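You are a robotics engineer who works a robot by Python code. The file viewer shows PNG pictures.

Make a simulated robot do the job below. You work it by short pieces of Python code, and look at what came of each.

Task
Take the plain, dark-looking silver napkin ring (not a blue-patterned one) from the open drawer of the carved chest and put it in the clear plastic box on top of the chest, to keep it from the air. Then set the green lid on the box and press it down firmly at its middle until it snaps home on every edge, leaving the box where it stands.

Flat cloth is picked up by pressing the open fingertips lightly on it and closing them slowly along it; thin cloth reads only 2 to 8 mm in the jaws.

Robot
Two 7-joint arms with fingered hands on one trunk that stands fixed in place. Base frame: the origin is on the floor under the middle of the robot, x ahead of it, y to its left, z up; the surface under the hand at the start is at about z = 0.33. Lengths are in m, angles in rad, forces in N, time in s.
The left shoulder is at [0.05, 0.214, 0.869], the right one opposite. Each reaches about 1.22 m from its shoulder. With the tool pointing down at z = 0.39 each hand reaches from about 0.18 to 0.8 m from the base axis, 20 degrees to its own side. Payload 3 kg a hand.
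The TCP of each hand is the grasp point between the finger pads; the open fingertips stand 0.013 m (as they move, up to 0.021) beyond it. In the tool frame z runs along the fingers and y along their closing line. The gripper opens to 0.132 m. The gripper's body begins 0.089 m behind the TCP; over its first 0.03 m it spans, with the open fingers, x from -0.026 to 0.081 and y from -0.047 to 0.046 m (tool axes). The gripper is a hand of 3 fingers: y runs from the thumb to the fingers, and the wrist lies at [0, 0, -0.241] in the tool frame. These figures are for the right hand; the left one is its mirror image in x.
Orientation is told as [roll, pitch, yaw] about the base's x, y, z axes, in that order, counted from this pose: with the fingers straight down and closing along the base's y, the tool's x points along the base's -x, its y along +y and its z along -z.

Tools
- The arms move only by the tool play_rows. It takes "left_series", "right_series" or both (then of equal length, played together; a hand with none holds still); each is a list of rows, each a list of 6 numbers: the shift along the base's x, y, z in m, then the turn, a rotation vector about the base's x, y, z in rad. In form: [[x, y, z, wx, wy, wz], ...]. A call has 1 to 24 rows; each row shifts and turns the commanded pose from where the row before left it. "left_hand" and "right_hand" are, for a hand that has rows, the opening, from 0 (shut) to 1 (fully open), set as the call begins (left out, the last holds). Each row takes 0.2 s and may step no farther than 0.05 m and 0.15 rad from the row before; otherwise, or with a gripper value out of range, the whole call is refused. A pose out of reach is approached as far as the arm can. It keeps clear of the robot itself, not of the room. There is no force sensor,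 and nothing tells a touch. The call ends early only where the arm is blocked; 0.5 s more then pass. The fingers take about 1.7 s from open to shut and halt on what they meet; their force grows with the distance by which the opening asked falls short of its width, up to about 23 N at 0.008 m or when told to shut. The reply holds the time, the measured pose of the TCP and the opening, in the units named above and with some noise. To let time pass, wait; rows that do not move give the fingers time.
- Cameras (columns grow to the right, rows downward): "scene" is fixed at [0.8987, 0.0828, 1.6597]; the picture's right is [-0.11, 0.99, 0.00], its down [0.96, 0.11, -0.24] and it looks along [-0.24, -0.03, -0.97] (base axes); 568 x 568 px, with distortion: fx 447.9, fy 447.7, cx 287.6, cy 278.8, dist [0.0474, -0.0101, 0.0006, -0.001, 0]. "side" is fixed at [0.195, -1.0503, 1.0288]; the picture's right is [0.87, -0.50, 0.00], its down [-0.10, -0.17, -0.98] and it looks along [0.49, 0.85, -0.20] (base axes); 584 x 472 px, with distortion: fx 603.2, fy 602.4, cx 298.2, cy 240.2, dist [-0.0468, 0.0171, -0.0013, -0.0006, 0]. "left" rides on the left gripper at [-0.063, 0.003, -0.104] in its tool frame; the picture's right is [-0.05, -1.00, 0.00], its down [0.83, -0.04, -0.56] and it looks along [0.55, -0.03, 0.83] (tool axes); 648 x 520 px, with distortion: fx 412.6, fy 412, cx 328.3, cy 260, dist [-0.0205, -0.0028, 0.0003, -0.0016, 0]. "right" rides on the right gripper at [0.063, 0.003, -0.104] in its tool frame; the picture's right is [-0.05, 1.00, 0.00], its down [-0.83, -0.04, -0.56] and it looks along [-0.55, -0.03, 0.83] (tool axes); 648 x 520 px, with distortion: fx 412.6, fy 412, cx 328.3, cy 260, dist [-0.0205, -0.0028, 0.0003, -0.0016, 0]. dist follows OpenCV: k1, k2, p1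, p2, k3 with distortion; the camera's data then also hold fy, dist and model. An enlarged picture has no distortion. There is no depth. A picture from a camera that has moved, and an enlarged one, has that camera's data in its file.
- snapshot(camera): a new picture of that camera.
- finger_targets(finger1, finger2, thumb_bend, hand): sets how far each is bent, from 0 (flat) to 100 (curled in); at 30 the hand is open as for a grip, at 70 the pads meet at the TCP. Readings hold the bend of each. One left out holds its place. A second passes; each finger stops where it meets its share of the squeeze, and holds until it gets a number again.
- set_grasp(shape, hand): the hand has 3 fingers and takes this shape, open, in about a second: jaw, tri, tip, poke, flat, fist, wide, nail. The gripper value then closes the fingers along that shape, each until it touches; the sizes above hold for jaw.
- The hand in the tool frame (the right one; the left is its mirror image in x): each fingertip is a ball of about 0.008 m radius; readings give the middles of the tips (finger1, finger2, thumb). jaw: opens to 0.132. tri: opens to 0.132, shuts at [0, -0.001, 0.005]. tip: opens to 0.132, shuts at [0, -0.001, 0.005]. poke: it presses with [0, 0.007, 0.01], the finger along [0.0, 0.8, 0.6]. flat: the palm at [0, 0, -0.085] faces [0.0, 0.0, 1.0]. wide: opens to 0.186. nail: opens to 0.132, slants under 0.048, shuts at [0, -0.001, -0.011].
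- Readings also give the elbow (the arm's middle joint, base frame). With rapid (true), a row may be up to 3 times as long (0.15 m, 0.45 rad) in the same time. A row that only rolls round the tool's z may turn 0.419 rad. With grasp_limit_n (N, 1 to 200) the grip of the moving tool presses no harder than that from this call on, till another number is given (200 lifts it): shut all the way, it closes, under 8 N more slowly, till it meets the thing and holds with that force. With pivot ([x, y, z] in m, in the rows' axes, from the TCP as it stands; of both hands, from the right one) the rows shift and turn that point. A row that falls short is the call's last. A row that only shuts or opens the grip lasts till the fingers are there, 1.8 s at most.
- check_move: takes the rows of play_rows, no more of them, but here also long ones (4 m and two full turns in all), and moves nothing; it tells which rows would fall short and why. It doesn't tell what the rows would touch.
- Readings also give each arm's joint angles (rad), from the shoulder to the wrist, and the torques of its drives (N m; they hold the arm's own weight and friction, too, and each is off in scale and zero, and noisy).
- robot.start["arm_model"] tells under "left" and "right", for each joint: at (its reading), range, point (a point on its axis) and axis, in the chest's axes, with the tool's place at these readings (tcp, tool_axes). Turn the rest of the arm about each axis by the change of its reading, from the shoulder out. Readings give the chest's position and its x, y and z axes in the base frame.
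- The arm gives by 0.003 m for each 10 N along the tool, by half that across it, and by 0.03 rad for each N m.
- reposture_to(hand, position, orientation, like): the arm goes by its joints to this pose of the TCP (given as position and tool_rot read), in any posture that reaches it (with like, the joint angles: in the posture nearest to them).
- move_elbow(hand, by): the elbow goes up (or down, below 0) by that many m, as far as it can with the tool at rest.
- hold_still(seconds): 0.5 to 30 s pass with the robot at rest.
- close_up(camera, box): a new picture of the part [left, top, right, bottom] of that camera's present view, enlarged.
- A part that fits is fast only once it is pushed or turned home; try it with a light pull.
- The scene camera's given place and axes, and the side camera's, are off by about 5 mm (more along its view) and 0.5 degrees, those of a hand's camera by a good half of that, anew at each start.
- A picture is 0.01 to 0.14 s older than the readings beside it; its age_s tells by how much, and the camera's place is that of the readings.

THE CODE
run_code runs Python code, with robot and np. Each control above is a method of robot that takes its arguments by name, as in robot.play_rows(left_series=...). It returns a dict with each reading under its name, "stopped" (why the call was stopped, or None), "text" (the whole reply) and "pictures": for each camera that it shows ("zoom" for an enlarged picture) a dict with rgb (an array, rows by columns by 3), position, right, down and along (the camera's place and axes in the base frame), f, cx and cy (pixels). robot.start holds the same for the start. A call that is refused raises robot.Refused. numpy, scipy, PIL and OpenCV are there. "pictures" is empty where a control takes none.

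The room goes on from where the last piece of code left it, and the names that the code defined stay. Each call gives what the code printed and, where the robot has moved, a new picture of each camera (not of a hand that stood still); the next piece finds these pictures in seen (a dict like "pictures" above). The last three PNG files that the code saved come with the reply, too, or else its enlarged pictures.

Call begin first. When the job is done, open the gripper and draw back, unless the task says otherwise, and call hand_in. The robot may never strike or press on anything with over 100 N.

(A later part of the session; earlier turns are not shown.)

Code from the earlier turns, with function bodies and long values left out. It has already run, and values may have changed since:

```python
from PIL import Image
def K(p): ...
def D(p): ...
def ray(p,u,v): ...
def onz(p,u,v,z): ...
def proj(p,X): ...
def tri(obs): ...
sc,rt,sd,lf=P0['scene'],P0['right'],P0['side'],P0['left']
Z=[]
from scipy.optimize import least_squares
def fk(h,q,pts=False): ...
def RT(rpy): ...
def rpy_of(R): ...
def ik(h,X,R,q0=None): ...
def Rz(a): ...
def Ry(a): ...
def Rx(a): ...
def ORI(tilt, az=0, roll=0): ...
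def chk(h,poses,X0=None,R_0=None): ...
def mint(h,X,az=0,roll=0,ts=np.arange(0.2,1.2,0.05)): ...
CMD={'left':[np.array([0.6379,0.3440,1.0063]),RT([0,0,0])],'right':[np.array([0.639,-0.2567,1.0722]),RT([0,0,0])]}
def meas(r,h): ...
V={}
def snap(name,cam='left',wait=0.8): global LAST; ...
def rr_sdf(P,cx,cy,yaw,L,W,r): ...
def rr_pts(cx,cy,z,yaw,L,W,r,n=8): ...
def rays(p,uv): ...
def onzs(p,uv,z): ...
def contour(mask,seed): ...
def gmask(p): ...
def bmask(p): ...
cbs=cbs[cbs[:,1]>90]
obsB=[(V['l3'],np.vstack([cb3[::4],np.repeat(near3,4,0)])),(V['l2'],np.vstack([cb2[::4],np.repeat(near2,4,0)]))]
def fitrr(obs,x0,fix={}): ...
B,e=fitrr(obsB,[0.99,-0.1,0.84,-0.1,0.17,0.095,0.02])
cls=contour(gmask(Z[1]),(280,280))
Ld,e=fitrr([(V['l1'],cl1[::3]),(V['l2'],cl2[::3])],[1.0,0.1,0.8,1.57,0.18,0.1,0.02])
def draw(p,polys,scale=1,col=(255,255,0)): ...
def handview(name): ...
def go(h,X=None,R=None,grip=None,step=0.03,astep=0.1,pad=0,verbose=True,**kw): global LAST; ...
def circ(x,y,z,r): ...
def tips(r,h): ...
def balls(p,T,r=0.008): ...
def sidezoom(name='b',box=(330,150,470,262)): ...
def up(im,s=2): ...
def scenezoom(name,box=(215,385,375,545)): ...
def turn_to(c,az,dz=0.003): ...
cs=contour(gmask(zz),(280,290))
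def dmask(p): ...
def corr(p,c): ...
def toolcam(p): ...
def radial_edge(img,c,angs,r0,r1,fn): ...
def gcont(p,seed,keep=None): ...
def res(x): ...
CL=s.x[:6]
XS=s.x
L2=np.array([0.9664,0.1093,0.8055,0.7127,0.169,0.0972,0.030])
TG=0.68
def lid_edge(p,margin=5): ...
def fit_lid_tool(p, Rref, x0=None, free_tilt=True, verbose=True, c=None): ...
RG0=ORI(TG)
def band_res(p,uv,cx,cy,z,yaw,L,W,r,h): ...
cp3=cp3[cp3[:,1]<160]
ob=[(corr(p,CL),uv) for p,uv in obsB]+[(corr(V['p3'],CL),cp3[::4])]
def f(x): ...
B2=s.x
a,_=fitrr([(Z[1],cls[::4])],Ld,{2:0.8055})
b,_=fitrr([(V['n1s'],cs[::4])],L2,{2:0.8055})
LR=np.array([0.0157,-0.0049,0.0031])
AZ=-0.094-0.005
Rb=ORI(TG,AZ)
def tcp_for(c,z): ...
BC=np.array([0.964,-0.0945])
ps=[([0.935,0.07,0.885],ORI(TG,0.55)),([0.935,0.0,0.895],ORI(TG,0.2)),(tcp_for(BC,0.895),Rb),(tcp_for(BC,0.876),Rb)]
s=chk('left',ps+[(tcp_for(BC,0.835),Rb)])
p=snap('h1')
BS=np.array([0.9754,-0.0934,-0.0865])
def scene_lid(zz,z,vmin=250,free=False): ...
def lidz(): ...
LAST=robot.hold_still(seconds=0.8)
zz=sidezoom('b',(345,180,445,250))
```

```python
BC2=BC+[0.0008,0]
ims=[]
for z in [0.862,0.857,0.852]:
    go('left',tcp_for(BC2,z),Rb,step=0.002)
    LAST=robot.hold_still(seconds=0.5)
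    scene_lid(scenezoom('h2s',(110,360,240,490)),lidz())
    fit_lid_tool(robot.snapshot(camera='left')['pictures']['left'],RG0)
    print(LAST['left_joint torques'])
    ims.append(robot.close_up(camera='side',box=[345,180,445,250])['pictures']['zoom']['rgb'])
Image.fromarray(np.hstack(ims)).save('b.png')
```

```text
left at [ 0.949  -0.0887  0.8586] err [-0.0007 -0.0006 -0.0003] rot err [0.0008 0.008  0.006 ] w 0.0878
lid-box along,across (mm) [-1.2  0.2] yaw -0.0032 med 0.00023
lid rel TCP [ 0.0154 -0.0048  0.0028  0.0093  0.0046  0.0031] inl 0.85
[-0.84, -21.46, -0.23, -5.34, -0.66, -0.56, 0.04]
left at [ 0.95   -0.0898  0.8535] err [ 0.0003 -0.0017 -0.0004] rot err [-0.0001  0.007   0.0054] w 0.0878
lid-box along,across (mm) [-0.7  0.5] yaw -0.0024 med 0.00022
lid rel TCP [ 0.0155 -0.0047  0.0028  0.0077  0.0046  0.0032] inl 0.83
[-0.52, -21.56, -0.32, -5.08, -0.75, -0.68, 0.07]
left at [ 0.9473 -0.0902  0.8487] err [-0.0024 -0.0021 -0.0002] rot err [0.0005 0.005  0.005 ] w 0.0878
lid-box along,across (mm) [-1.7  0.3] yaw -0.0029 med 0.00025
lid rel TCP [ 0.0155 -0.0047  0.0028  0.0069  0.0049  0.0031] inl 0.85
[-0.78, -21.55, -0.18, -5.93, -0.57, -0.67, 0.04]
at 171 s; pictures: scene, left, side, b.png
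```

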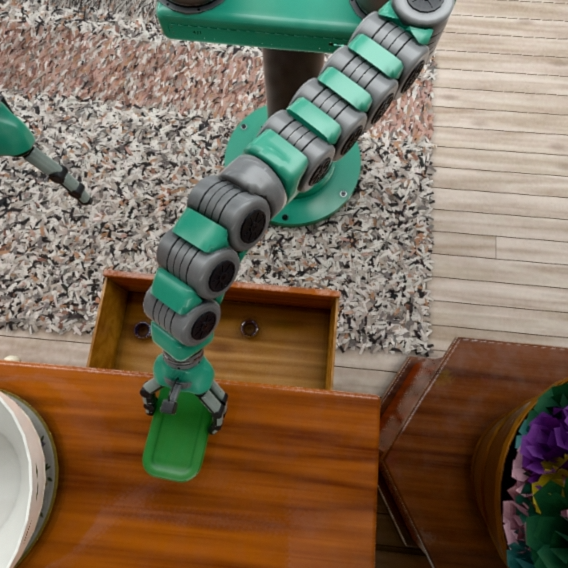

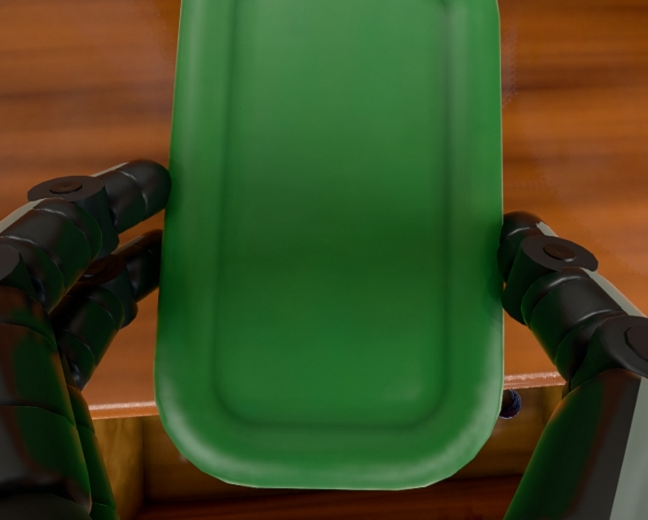

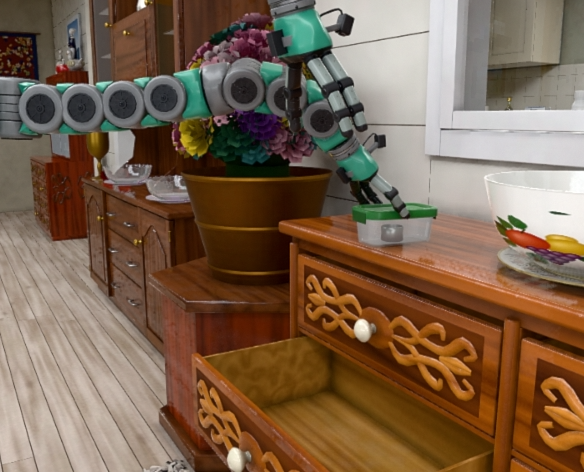

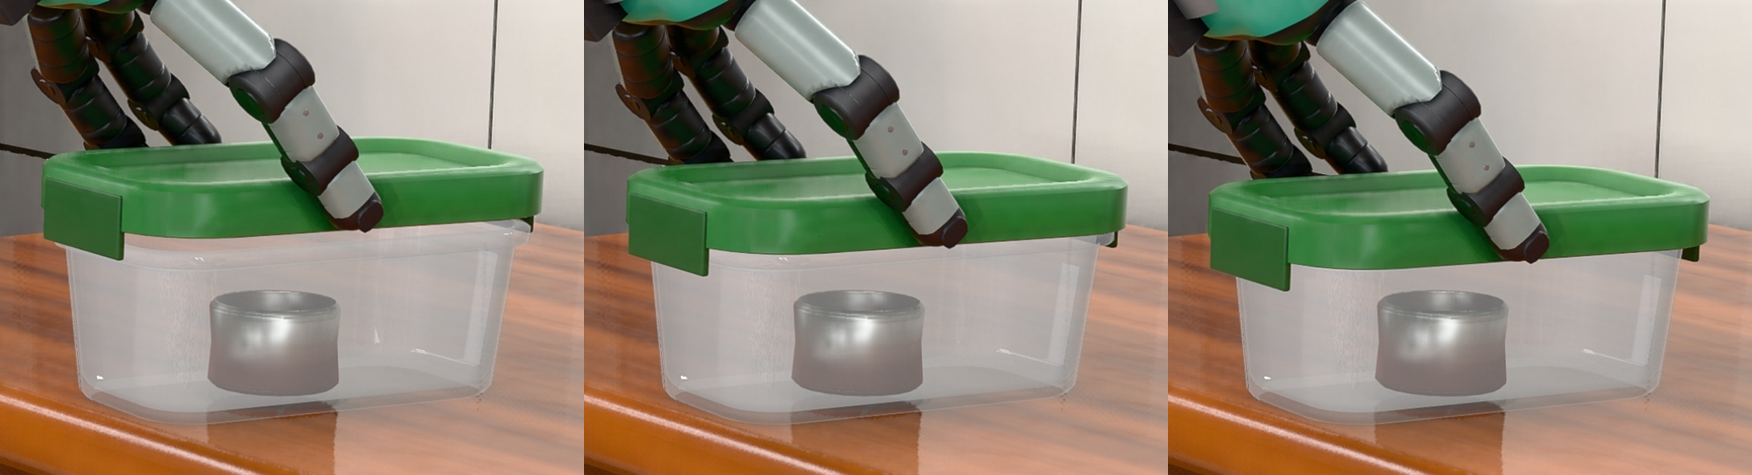

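```python
def lid_rows(zz):
    # skirt bottom row at some columns, in the side zoom
    a=zz['rgb'].astype(float); g=a[...,1]-0.5*(a[...,0]+a[...,2]); out=[]
    for u in [60,105,180,280,450,500]:
        col=g[:,u-3:u+4].mean(1); idx=np.where(col[:340]>12)[0]; 
        i=idx.max(); out.append(round(i+(col[i]-12)/(col[i]-col[i+1]),1))
    return np.array(out)
SB=[345,180,445,250]
def side(): return robot.close_up(camera='side',box=SB)['pictures']['zoom']
print(lid_rows(side()))
ims=[]
for z in [0.849,0.8465,0.844]:
    go('left',tcp_for(BC2+[0.0005,0],z),Rb,step=0.0015)
    LAST=robot.hold_still(seconds=0.5)
    scene_lid(scenezoom('h2s',(110,360,240,490)),lidz())
    fit_lid_tool(robot.snapshot(camera='left')['pictures']['left'],RG0)
    zz=side(); print(LAST['left_joint torques'],lid_rows(zz))
    ims.append(zz['rgb'])
Image.fromarray(np.hstack(ims)).save('b.png')
```

```text
[273.4 287.7 269.2 265.4 253.2 249.8]
left at [ 0.9498 -0.0899  0.8458] err [-0.0004 -0.0018 -0.0001] rot err [0.0005 0.005  0.007 ] w 0.0878
lid-box along,across (mm) [-0.5 -0.3] yaw -0.003 med 0.00021
lid rel TCP [ 0.0154 -0.0047  0.0028  0.0066  0.005   0.0031] inl 0.85
[-0.47, -21.01, -0.19, -5.49, -0.71, -0.76, -0.01] [280.5 294.9 277.4 274.  261.8 258.4]
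left at [ 0.9501 -0.0897  0.843 ] err [-0.0001 -0.0016 -0.0004] rot err [0.0012 0.0039 0.0066] w 0.0878
lid-box along,across (mm) [-0.3 -0.4] yaw -0.0045 med 0.00024
lid rel TCP [ 0.0154 -0.0045  0.003  -0.002  -0.0037  0.0035] inl 0.85
[-0.78, -20.22, -1.34, -4.27, -0.64, -0.57, 0.07] [290.1 304.6 287.1 282.7 268.5 264.5]
left at [ 0.9497 -0.09    0.8427] err [-0.0005 -0.0019  0.0018] rot err [-0.0006  0.0021  0.0054] w 0.0877
lid-box along,across (mm) [ 0.  -0.5] yaw -0.0039 med 0.00025
lid rel TCP [ 0.0152 -0.0045  0.0036 -0.002  -0.0014  0.0032] inl 0.84
[-0.12, -9.07, 0.19, 5.15, -0.31, 1.59, -0.01] [290.2 304.6 287.1 282.8 268.6 264.6]
at 175 s; pictures: scene, left, side, b.png
```

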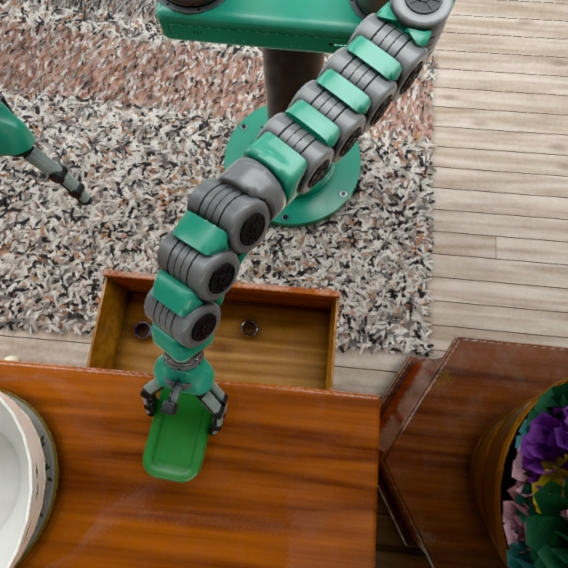

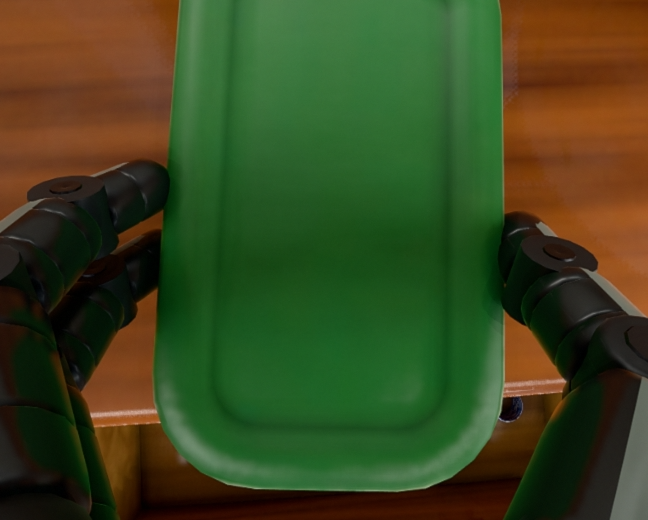

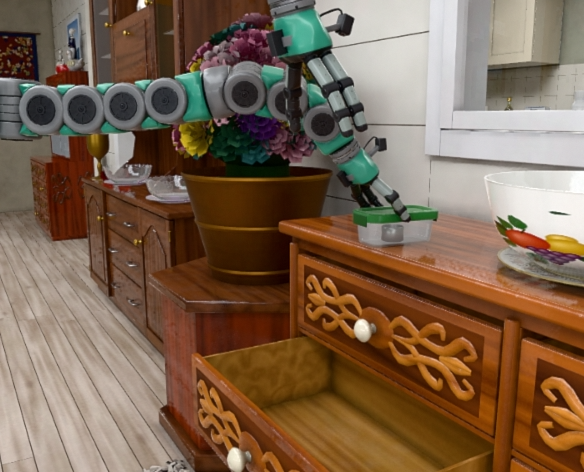

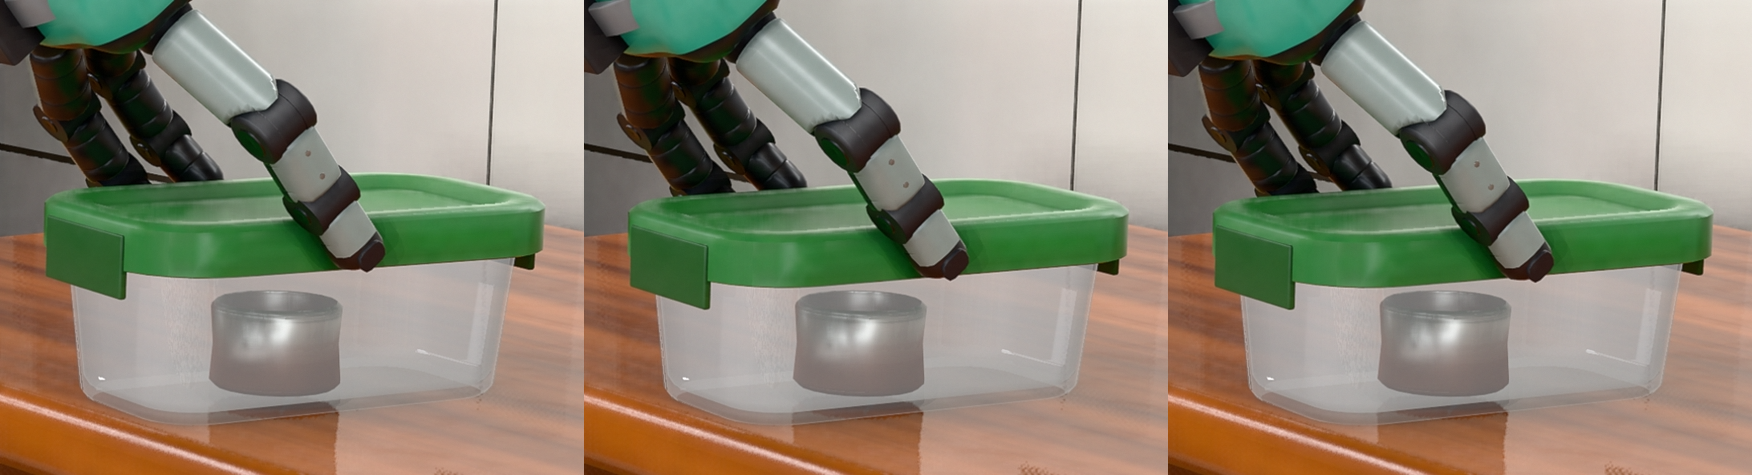

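```python
go('left',tcp_for(BC2+[0.0005,0],0.8462),Rb,step=0.0015)
go('left',grip=0.92,pad=5)
X=CMD['left'][0]
go('left',X+[-0.005,0,0.03],step=0.005)
go('left',[0.93,-0.06,0.94],ORI(0.8,AZ),step=0.015,astep=0.04)
snap('k1')
zz=side(); REST=lid_rows(zz); print(REST); V['rest']=zz
Image.fromarray(up(zz['rgb'])).save('b.png')
```

```text
left at [ 0.9493 -0.0892  0.8435] err [-0.0009 -0.0011  0.0004] rot err [0.0006 0.006  0.005 ] w 0.0877
left at [ 0.9495 -0.0892  0.8437] err [-0.0007 -0.0011  0.0006] rot err [0.0013 0.0049 0.0056] w 0.1224
left at [ 0.9449 -0.09    0.8726] err [-0.0003 -0.0019 -0.0005] rot err [0.0013 0.0049 0.0056] w 0.1224
left at [ 0.9289 -0.0613  0.9397] err [-0.0011 -0.0013 -0.0003] rot err [0.003  0.0017 0.0039] w 0.1224
[290.5 304.8 286.6 281.9 267.7 263.7]
at 183 s; pictures: scene, left, side, k1.png, b.png
```

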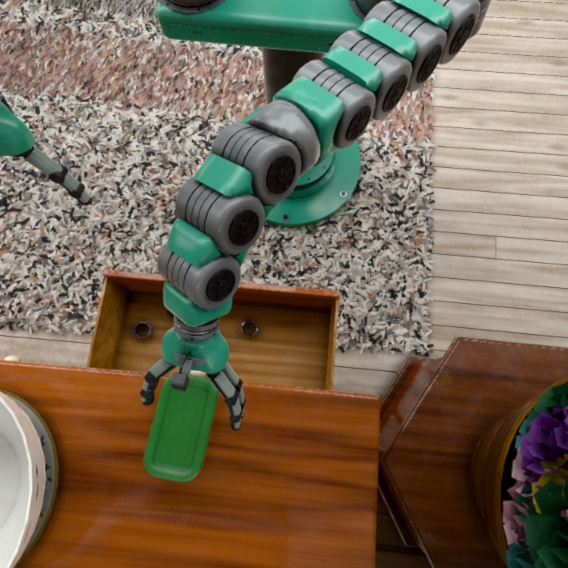

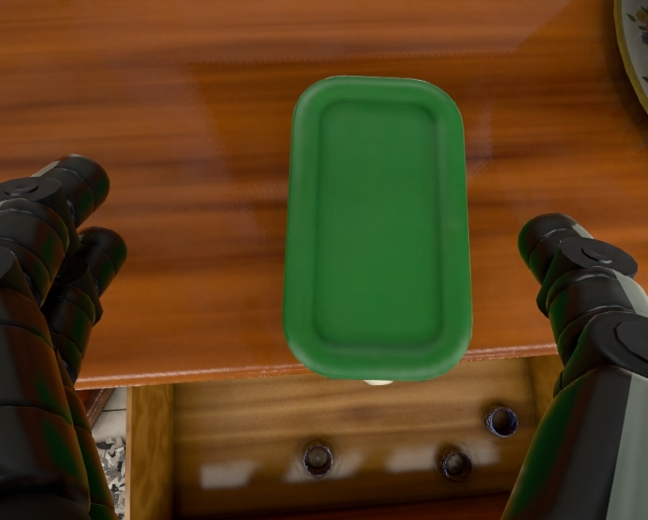

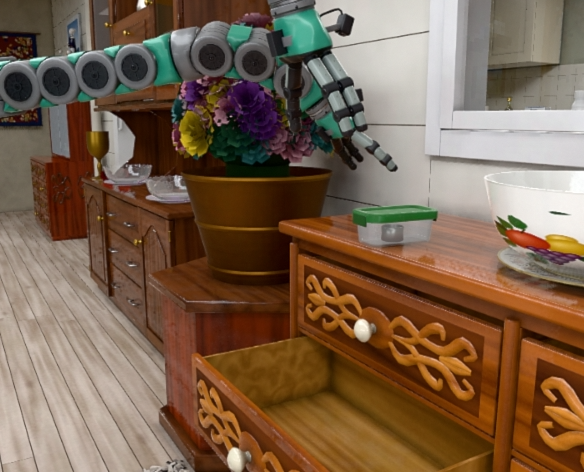

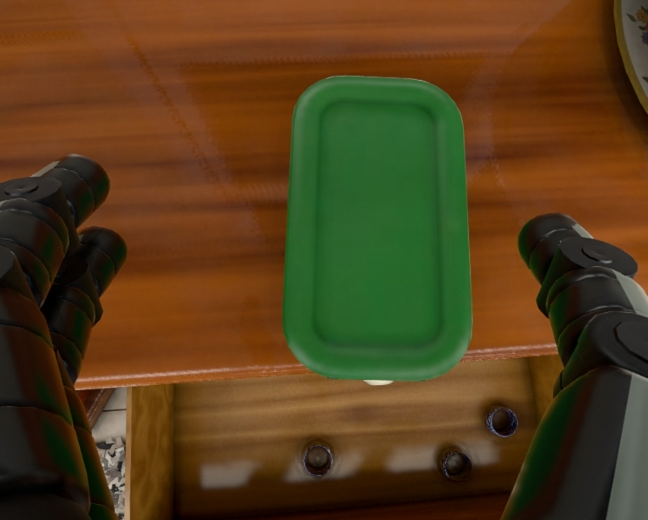

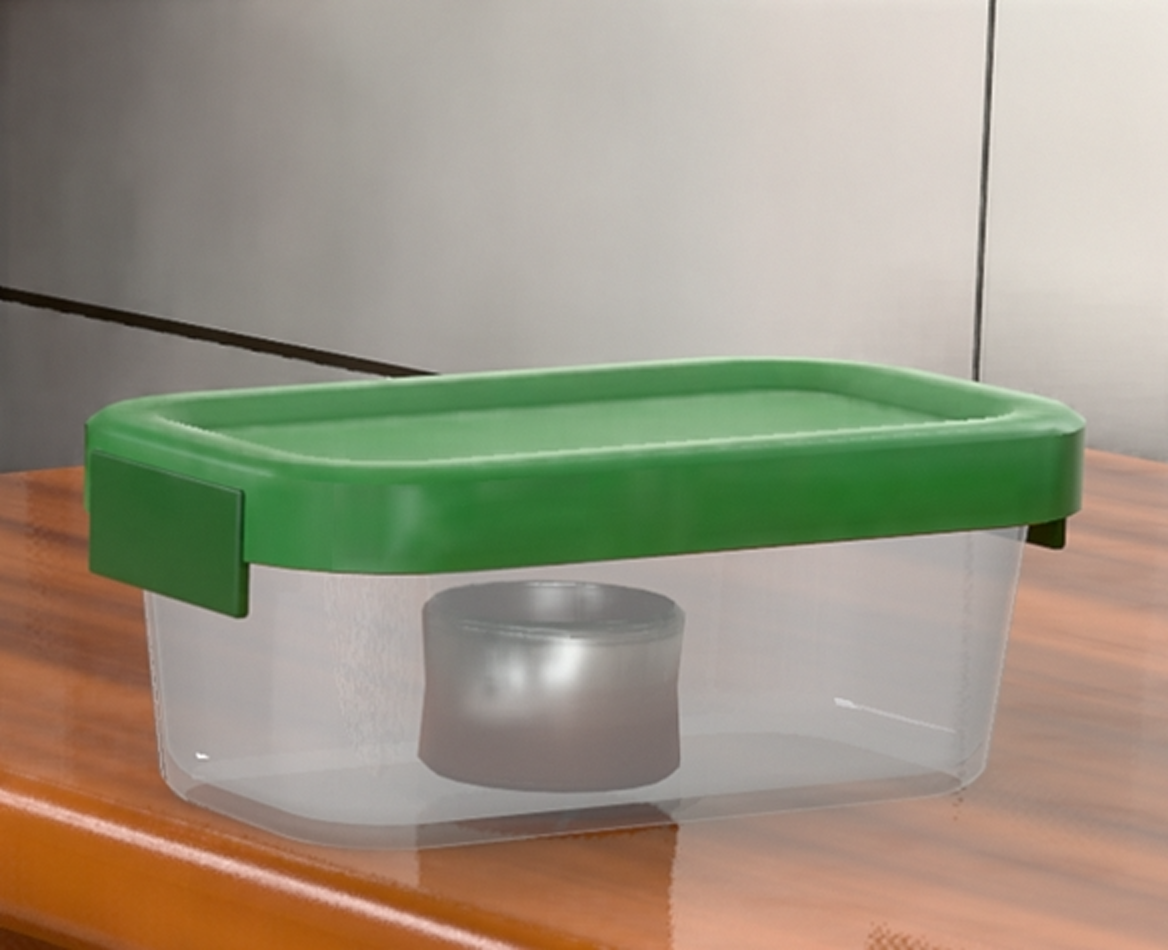

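```python
ck=gcont(V['k1'],(380,230)); q=corr(V['k1'],CL)
s=least_squares(lambda x:band_res(q,ck[::2],*x,0.169,0.0972,0.030,0.0165),[0.964,-0.0945,0.846,-0.094],loss='cauchy',f_scale=0.0004); LK=s.x; print(LK)
ims=[];ims2=[]
for sh in ['fist','poke']:
    robot.set_grasp(shape=sh,hand='left'); LAST=robot.hold_still(seconds=1.2)
    print(sh,LAST['left_fingertips'],LAST['left_bend'])
    X,R=meas(LAST,'left')
    ims.append(robot.snapshot(camera='left')['pictures']['left']['rgb'])
    c=proj(sc,X-0.04*R[:,2])[0]
    ims2.append(robot.close_up(camera='scene',box=[int(c[0]-55),int(c[1]-55),int(c[0]+55),int(c[1]+55)])['pictures']['zoom']['rgb'])
Image.fromarray(np.hstack(ims)).save('a.png');Image.fromarray(np.hstack(ims2)).save('b.png')
```

```text
[ 0.9644 -0.0955  0.8452 -0.0911]
fist [[-0.0119, -0.0335, -0.0759], [0.0122, -0.0351, -0.0752], [0.0, 0.0066, -0.0047]] [100.0, 100.0, 90.0]
poke [[-0.0113, -0.0143, -0.0443], [0.0124, -0.0136, -0.0447], [0.0004, 0.0399, -0.0207]] [98.0, 97.0, 94.0]
at 188 s; pictures: scene, left, side, a.png, b.png
```

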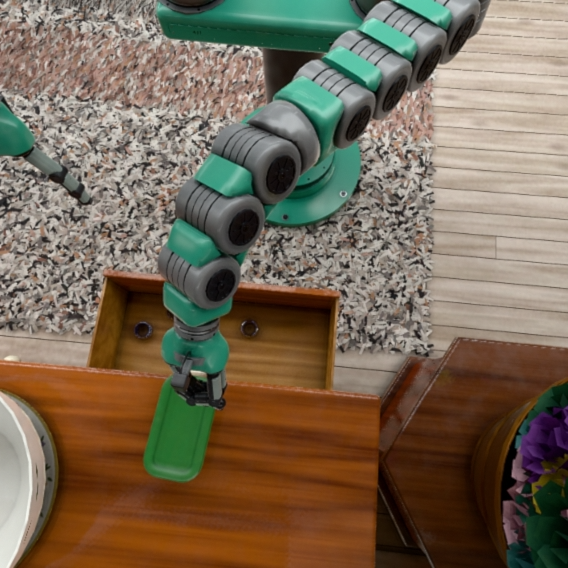

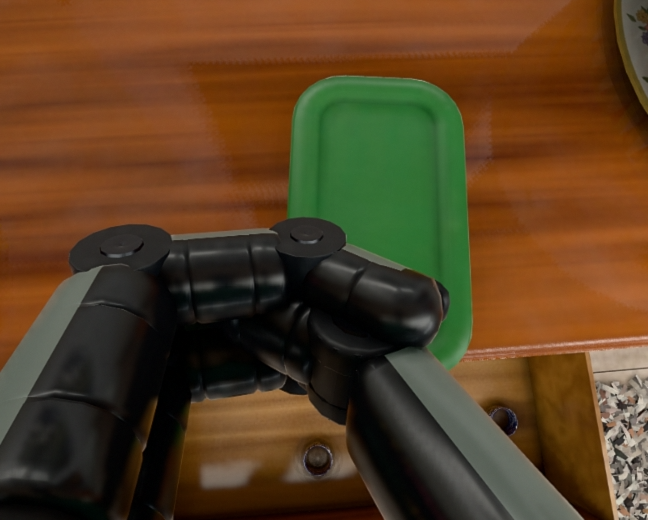

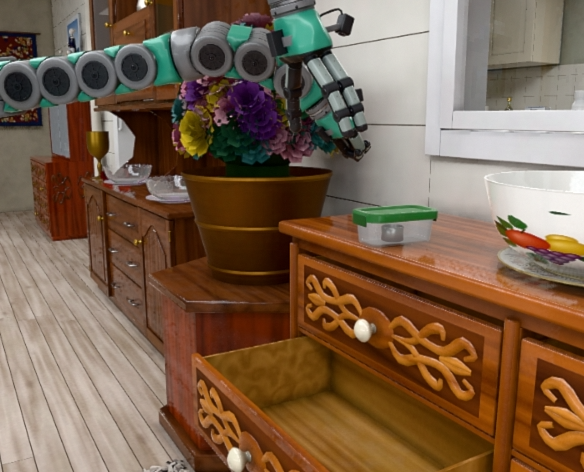

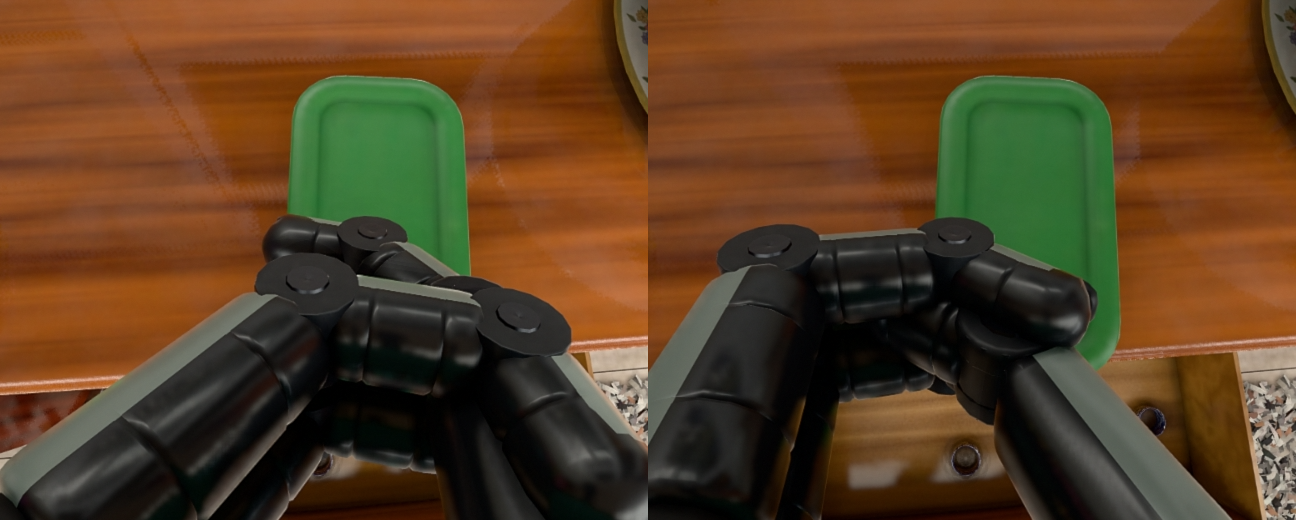

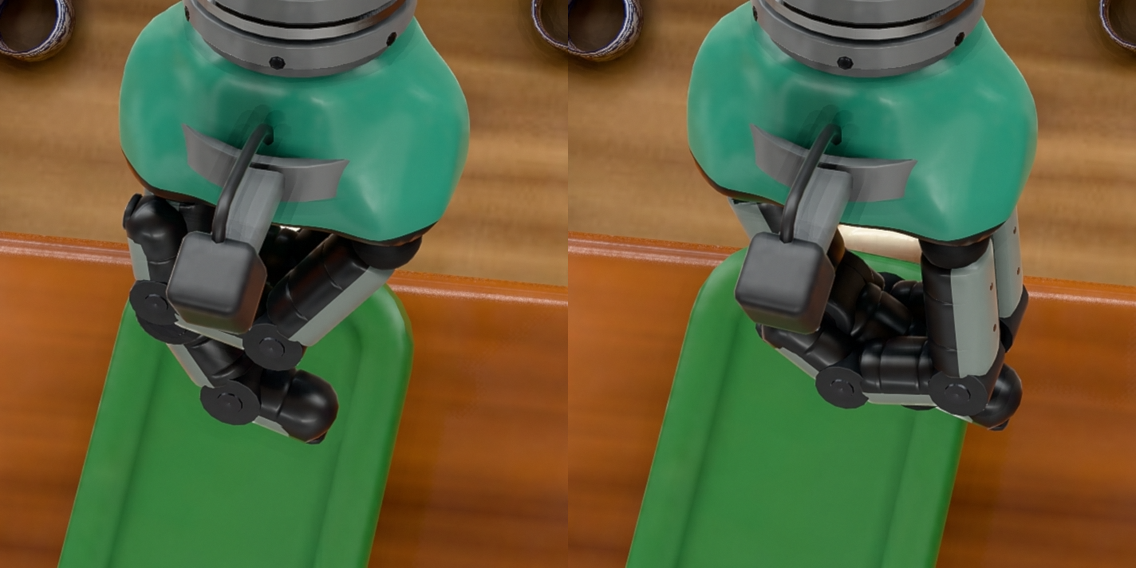

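```python
LAST=robot.hold_still(seconds=1.5); print(LAST['left_fingertips'],LAST['left_bend'])
robot.set_grasp(shape='jaw',hand='left'); LAST=robot.hold_still(seconds=2)
print(LAST['left_fingertips'],LAST['left_bend'],LAST['left_width'])
robot.set_grasp(shape='poke',hand='left'); LAST=robot.hold_still(seconds=2)
print(LAST['left_fingertips'],LAST['left_bend'],LAST['left_width'])
X,R=meas(LAST,'left'); c=proj(sc,X-0.04*R[:,2])[0]
Image.fromarray(robot.close_up(camera='scene',box=[int(c[0]-55),int(c[1]-55),int(c[0]+55),int(c[1]+55)])['pictures']['zoom']['rgb']).save('b.png')
```

```text
[[-0.0113, -0.0143, -0.0443], [0.0124, -0.0136, -0.0447], [0.0002, 0.0408, -0.0198]] [98.0, 97.0, 92.0]
[[-0.0118, 0.0736, 0.0061], [0.0113, 0.0739, 0.0056], [-0.0005, -0.0761, 0.0036]] [30.0, 30.0, 30.0] 0.1317
[[-0.0122, 0.0163, -0.0195], [0.0122, 0.0157, -0.0194], [-0.0003, 0.0276, -0.0172]] [73.0, 73.0, 100.0] 0.0
at 196 s; pictures: scene, side, b.png
```

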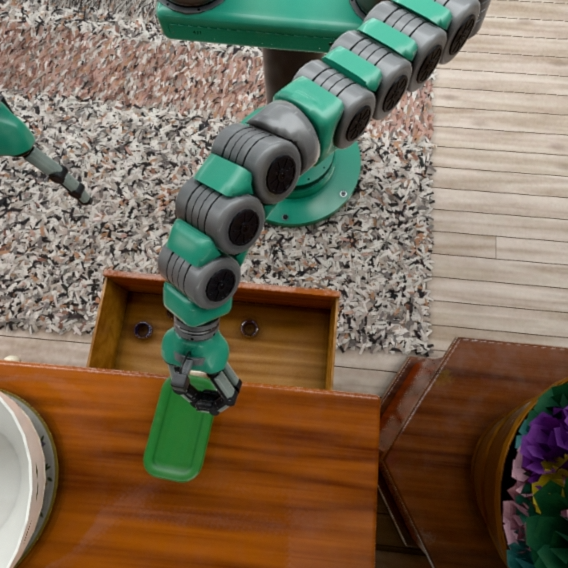

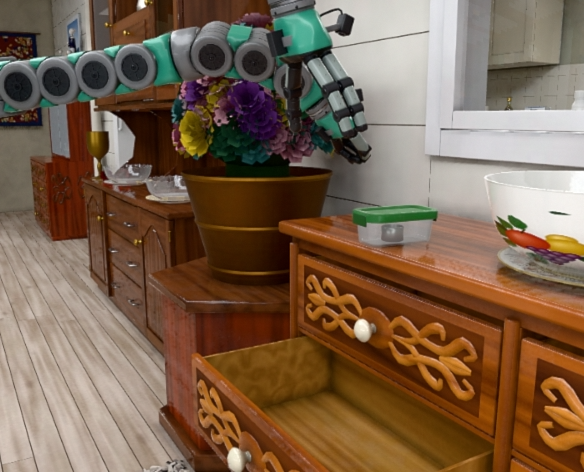

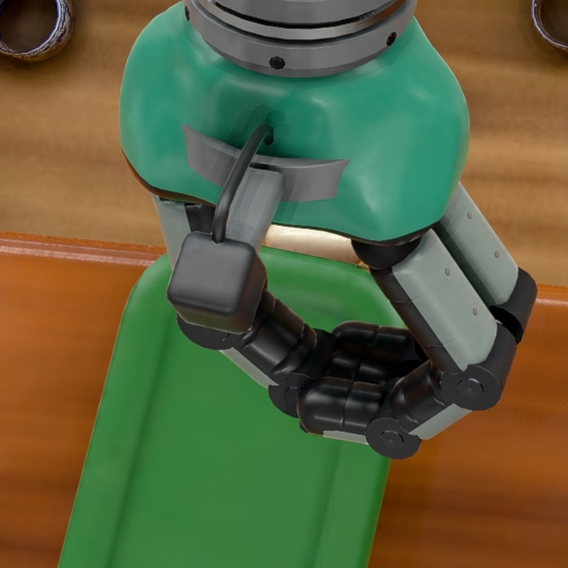

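```python
robot.set_grasp(shape='jaw',hand='left'); LAST=robot.hold_still(seconds=2); print(LAST['left_fingertips'],LAST['left_bend'])
go('left',grip=0.0,grasp_limit_n=200,pad=5); LAST=robot.hold_still(seconds=1)
Tt=np.array(LAST['left_fingertips']); print(Tt,LAST['left_bend'])
RPR=ORI(0.70,-0.2)
low=RPR@Tt[1]; print(Tt@RPR.T)
def press_tcp(zb): return np.array([LK[0]-0.001,LK[1]+0.002,zb+0.008])-low
s=chk('left',[(press_tcp(0.89),RPR),(press_tcp(0.855),RPR),(press_tcp(0.815)+[0.005,0,0],RPR)]); print(s); assert 'every' in s
go('left',press_tcp(0.89),RPR,step=0.012,astep=0.04)
go('left',press_tcp(0.853),RPR,step=0.005)
snap('k2'); print(tips(LAST,'left'),LAST['left_joint torques'],LAST['left_joint angles'])
zz=side(); print(lid_rows(zz)-REST); Image.fromarray(up(zz['rgb'])).save('b.png')
```

```text
[[-0.0118, 0.0736, 0.0053], [0.0122, 0.0738, 0.0068], [0.0004, -0.0752, 0.0038]] [30.0, 30.0, 30.0]
left at [ 0.9292 -0.0614  0.9397] err [-0.0008 -0.0014 -0.0003] rot err [0.003  0.0017 0.0039] w 0.0
[[-0.011   0.0014  0.0039]
 [ 0.012   0.002   0.0034]
 [ 0.0001 -0.002   0.0025]] [73.0, 73.0, 72.0]
[[ 0.011  -0.0008  0.0041]
 [-0.0065  0.0033 -0.0103]
 [ 0.0011 -0.0023 -0.002 ]]
every row is in reach
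left at [ 0.9692 -0.0991  0.908 ] err [-0.0007 -0.0023 -0.0003] rot err [0.0019 0.0017 0.0023] w 0.0
left at [ 0.9697 -0.0979  0.8721] err [-0.0002 -0.0011  0.0008] rot err [0.0004 0.002  0.001 ] w 0.0
[[ 0.9806 -0.0987  0.8763]
 [ 0.9631 -0.0945  0.8619]
 [ 0.9707 -0.1002  0.8702]] [-1.0, -22.36, 0.09, -4.6, -0.43, -0.6, 0.08] [0.03, 0.536, -0.272, -0.068, -0.241, 0.382, 1.906]
[0.  0.1 0.  0.  0.  0. ]
at 211 s; pictures: scene, left, side, k2.png, b.png
```

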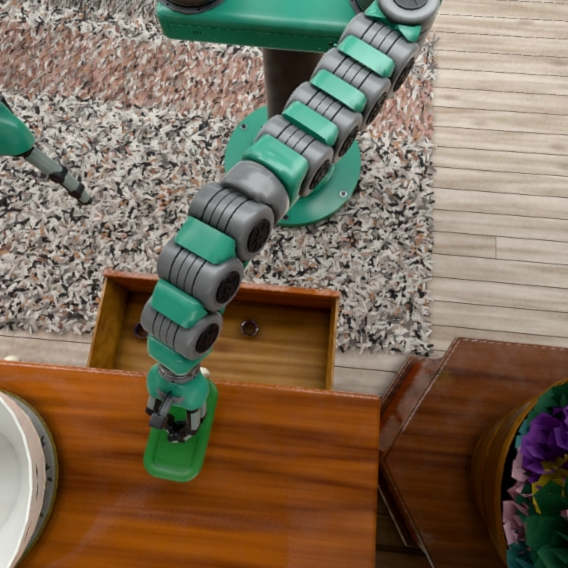

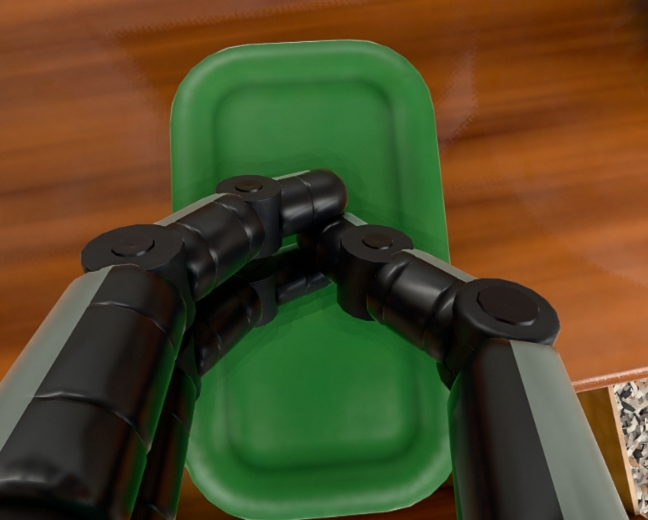

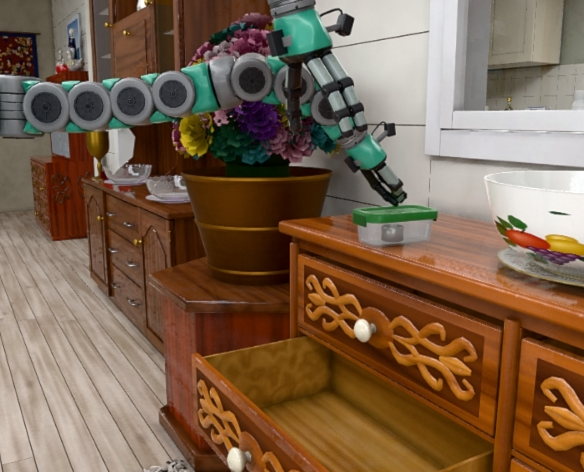

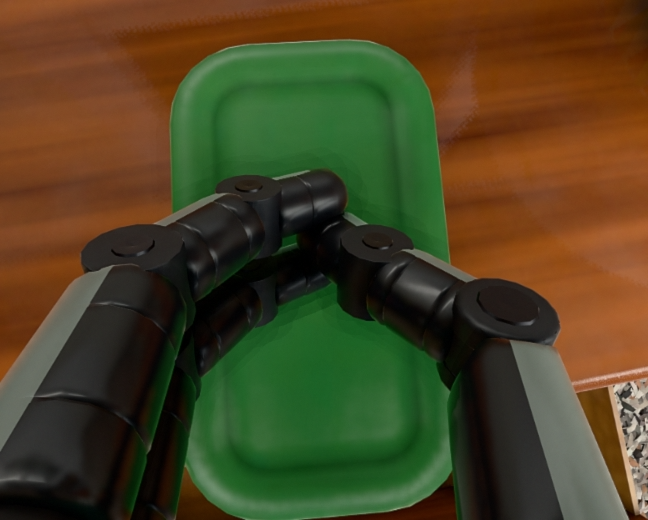

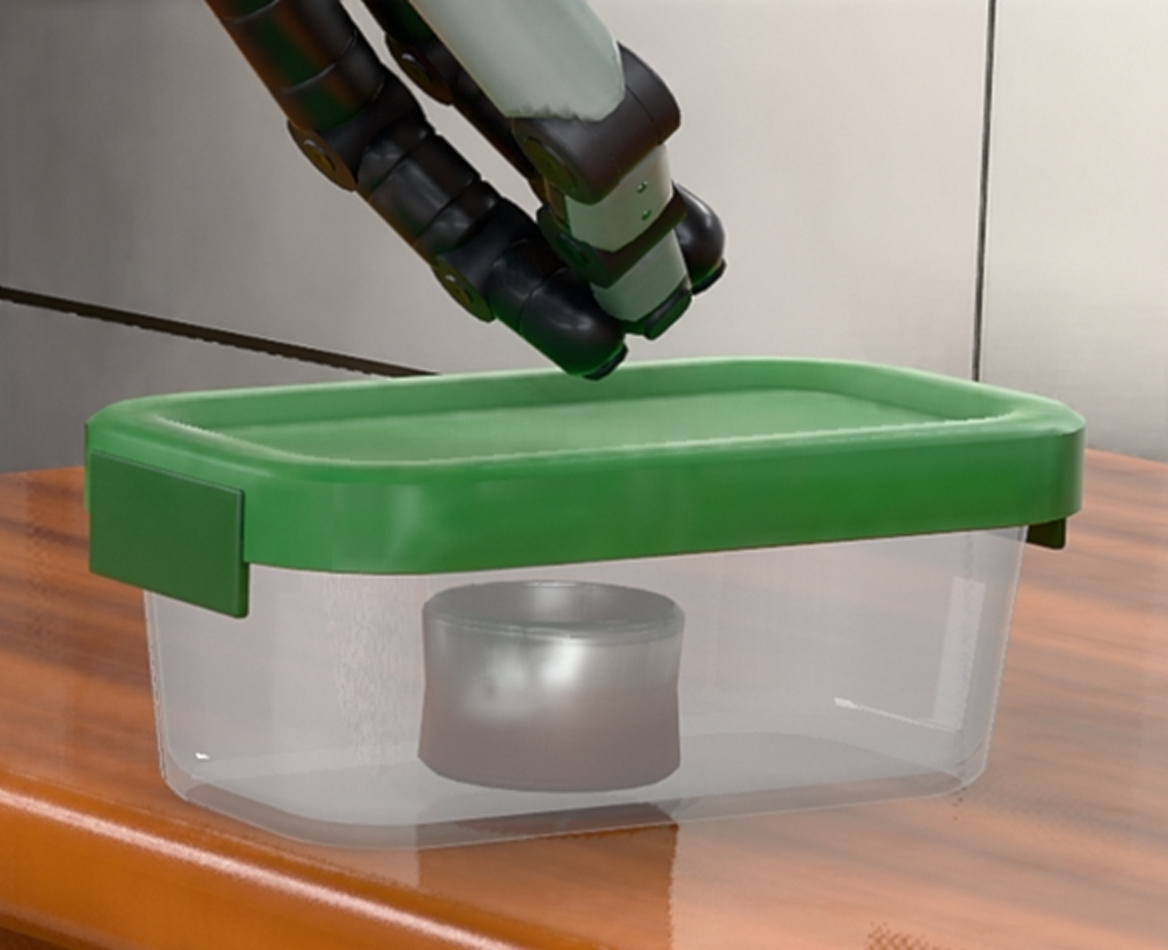

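```python
def torq(n=2):
    global LAST
    t=[]
    for i in range(n): LAST=robot.hold_still(seconds=0.5); t.append(LAST['left_joint torques'])
    return np.mean(t,0)
T0=torq(3); print(T0)
zb=0.853; XF=0.0; LOG=[]
def pstep(dz,dx=0.0):
    global zb,XF
    zb-=dz; XF+=dx
    go('left',press_tcp(zb)+[XF,0,0],RPR,step=0.002,verbose=False)
    dt=torq(1)-T0; zz=side(); lr=lid_rows(zz)-REST; X,R=meas(LAST,'left')
    LOG.append((zb,dt,lr,zz))
    print(round(zb,4),'err',np.round((X-CMD['left'][0])*1000,1),'dtau',np.round(dt[[1,2,3,5]],1),'lid',lr.round(1),'f2',LAST['left_fingertips'][1],LAST['left_bend'])
    return dt,lr
for i in range(16):
    dt,lr=pstep(0.0015,0.0002 if (LOG and LOG[-1][1][1]>4) else 0)
    if dt[1]>24 or lr.mean()>4: break
Image.fromarray(up(LOG[-1][3]['rgb'])).save('b.png')
```

```text
[  0.0267 -22.7067  -0.6733  -4.39    -0.44    -0.56     0.09  ]
0.8515 err [ 0.4 -1.5  0.2] dtau [ 0.1  1.  -0.6 -0.1] lid [0.  0.  0.1 0.1 0.  0. ] f2 [0.012, 0.002, 0.0034] [73.0, 73.0, 72.0]
0.85 err [-0.9 -1.9 -0.3] dtau [ 0.2  0.4 -0.5  0. ] lid [0.  0.1 0.1 0.  0.  0. ] f2 [0.012, 0.002, 0.0034] [73.0, 73.0, 72.0]
0.8485 err [-1.9  0.3  0.1] dtau [-0.2  0.3  0.4 -0. ] lid [0.  0.1 0.1 0.1 0.1 0. ] f2 [0.012, 0.002, 0.0034] [73.0, 73.0, 72.0]
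0.847 err [-0.1 -0.5  0.7] dtau [ 0.3 -0.1  0.3 -0.1] lid [0. 0. 0. 0. 0. 0.] f2 [0.012, 0.002, 0.0034] [73.0, 73.0, 72.0]
0.8455 err [-2.2 -1.   0.5] dtau [-0.5 -0.3 -0.3 -0.1] lid [0. 0. 0. 0. 0. 0.] f2 [0.012, 0.002, 0.0034] [73.0, 73.0, 72.0]
0.844 err [ 0.2 -1.4  1.1] dtau [ 5.8 -0.2  4.7  1.6] lid [0.1 0.1 0.1 0.1 0.1 0.1] f2 [0.012, 0.002, 0.0034] [73.0, 73.0, 72.0]
0.8425 err [ 0.1 -1.3  2.4] dtau [10.7 -0.4  8.9  2.9] lid [0.2 0.2 0.1 0.2 0.2 0.1] f2 [0.012, 0.002, 0.0034] [73.0, 73.0, 72.0]
0.841 err [ 0.1 -1.4  3.7] dtau [16.7 -1.9 11.5  3.1] lid [0.1 0.2 0.2 0.4 0.3 0.3] f2 [0.0125, 0.0008, 0.0034] [73.0, 73.0, 72.0]
0.8395 err [-0.2 -0.6  5. ] dtau [24.9 -2.5 19.3  5.1] lid [0.1 0.2 0.3 0.4 0.5 0.5] f2 [0.0118, 0.0009, 0.0027] [73.0, 73.0, 72.0]
at 221 s; pictures: scene, left, side, b.png
```

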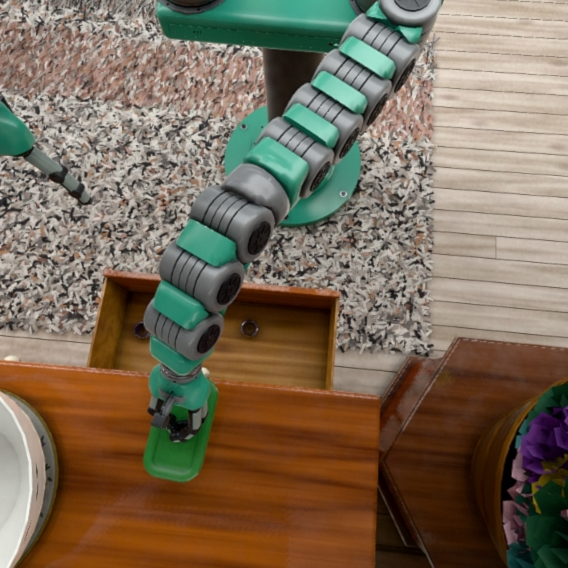

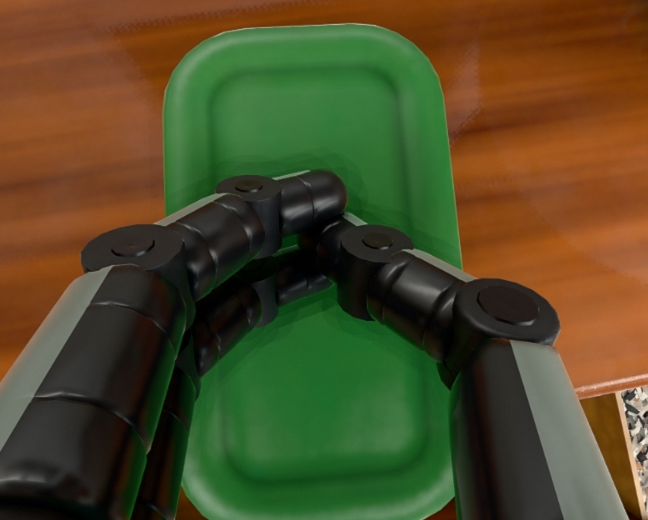

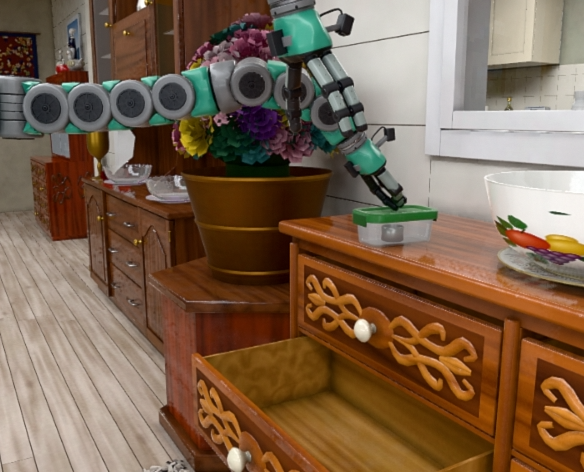

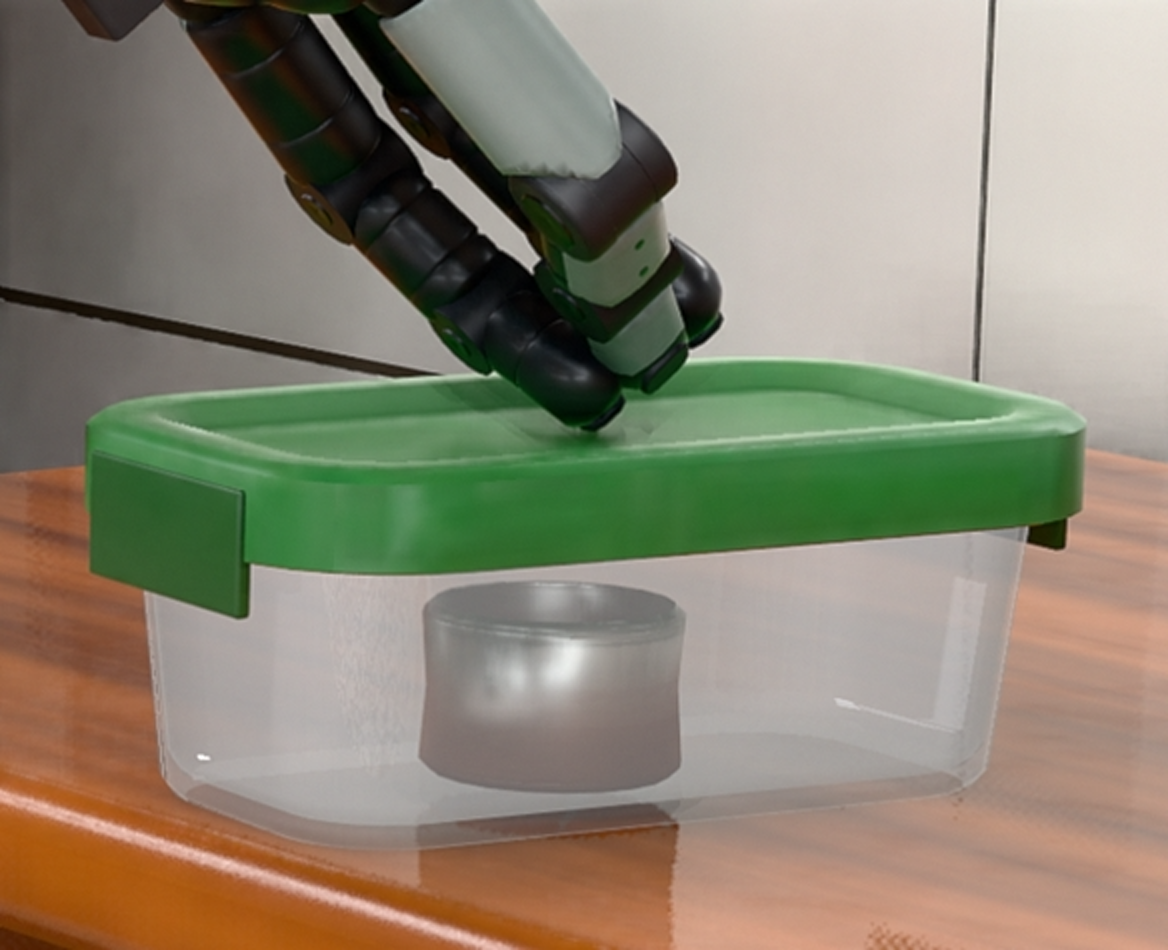

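```python
for i in range(6):
    dt,lr=pstep(0.0012,0.0001)
    if dt[1]>39 or dt[3]>32 or lr.mean()>4: break
Image.fromarray(up(LOG[-1][3]['rgb'])).save('b.png')
```

```text
0.8383 err [-0.5 -0.7  6.2] dtau [31.7 -3.8 25.1  7.7] lid [0.3 0.4 0.3 0.5 0.4 0.5] f2 [0.0118, 0.0009, 0.0027] [73.0, 73.0, 72.0]
0.8371 err [-0.2 -0.1  7. ] dtau [34.5 -2.  27.8  8.4] lid [0.2 0.4 0.3 0.5 0.5 0.4] f2 [0.0118, 0.0009, 0.0027] [73.0, 74.0, 72.0]
0.8359 err [-0.4 -0.3  8.2] dtau [37.  -4.  29.8  9.3] lid [0.4 0.4 0.4 0.6 0.5 0.5] f2 [0.0118, 0.0009, 0.0027] [73.0, 74.0, 72.0]
0.8347 err [-0.6  1.4  9. ] dtau [40.3 -3.9 32.7  9.9] lid [0.3 0.5 0.4 0.6 0.5 0.6] f2 [0.0118, 0.0009, 0.0027] [73.0, 74.0, 72.0]
at 224 s; pictures: scene, side, b.png
```

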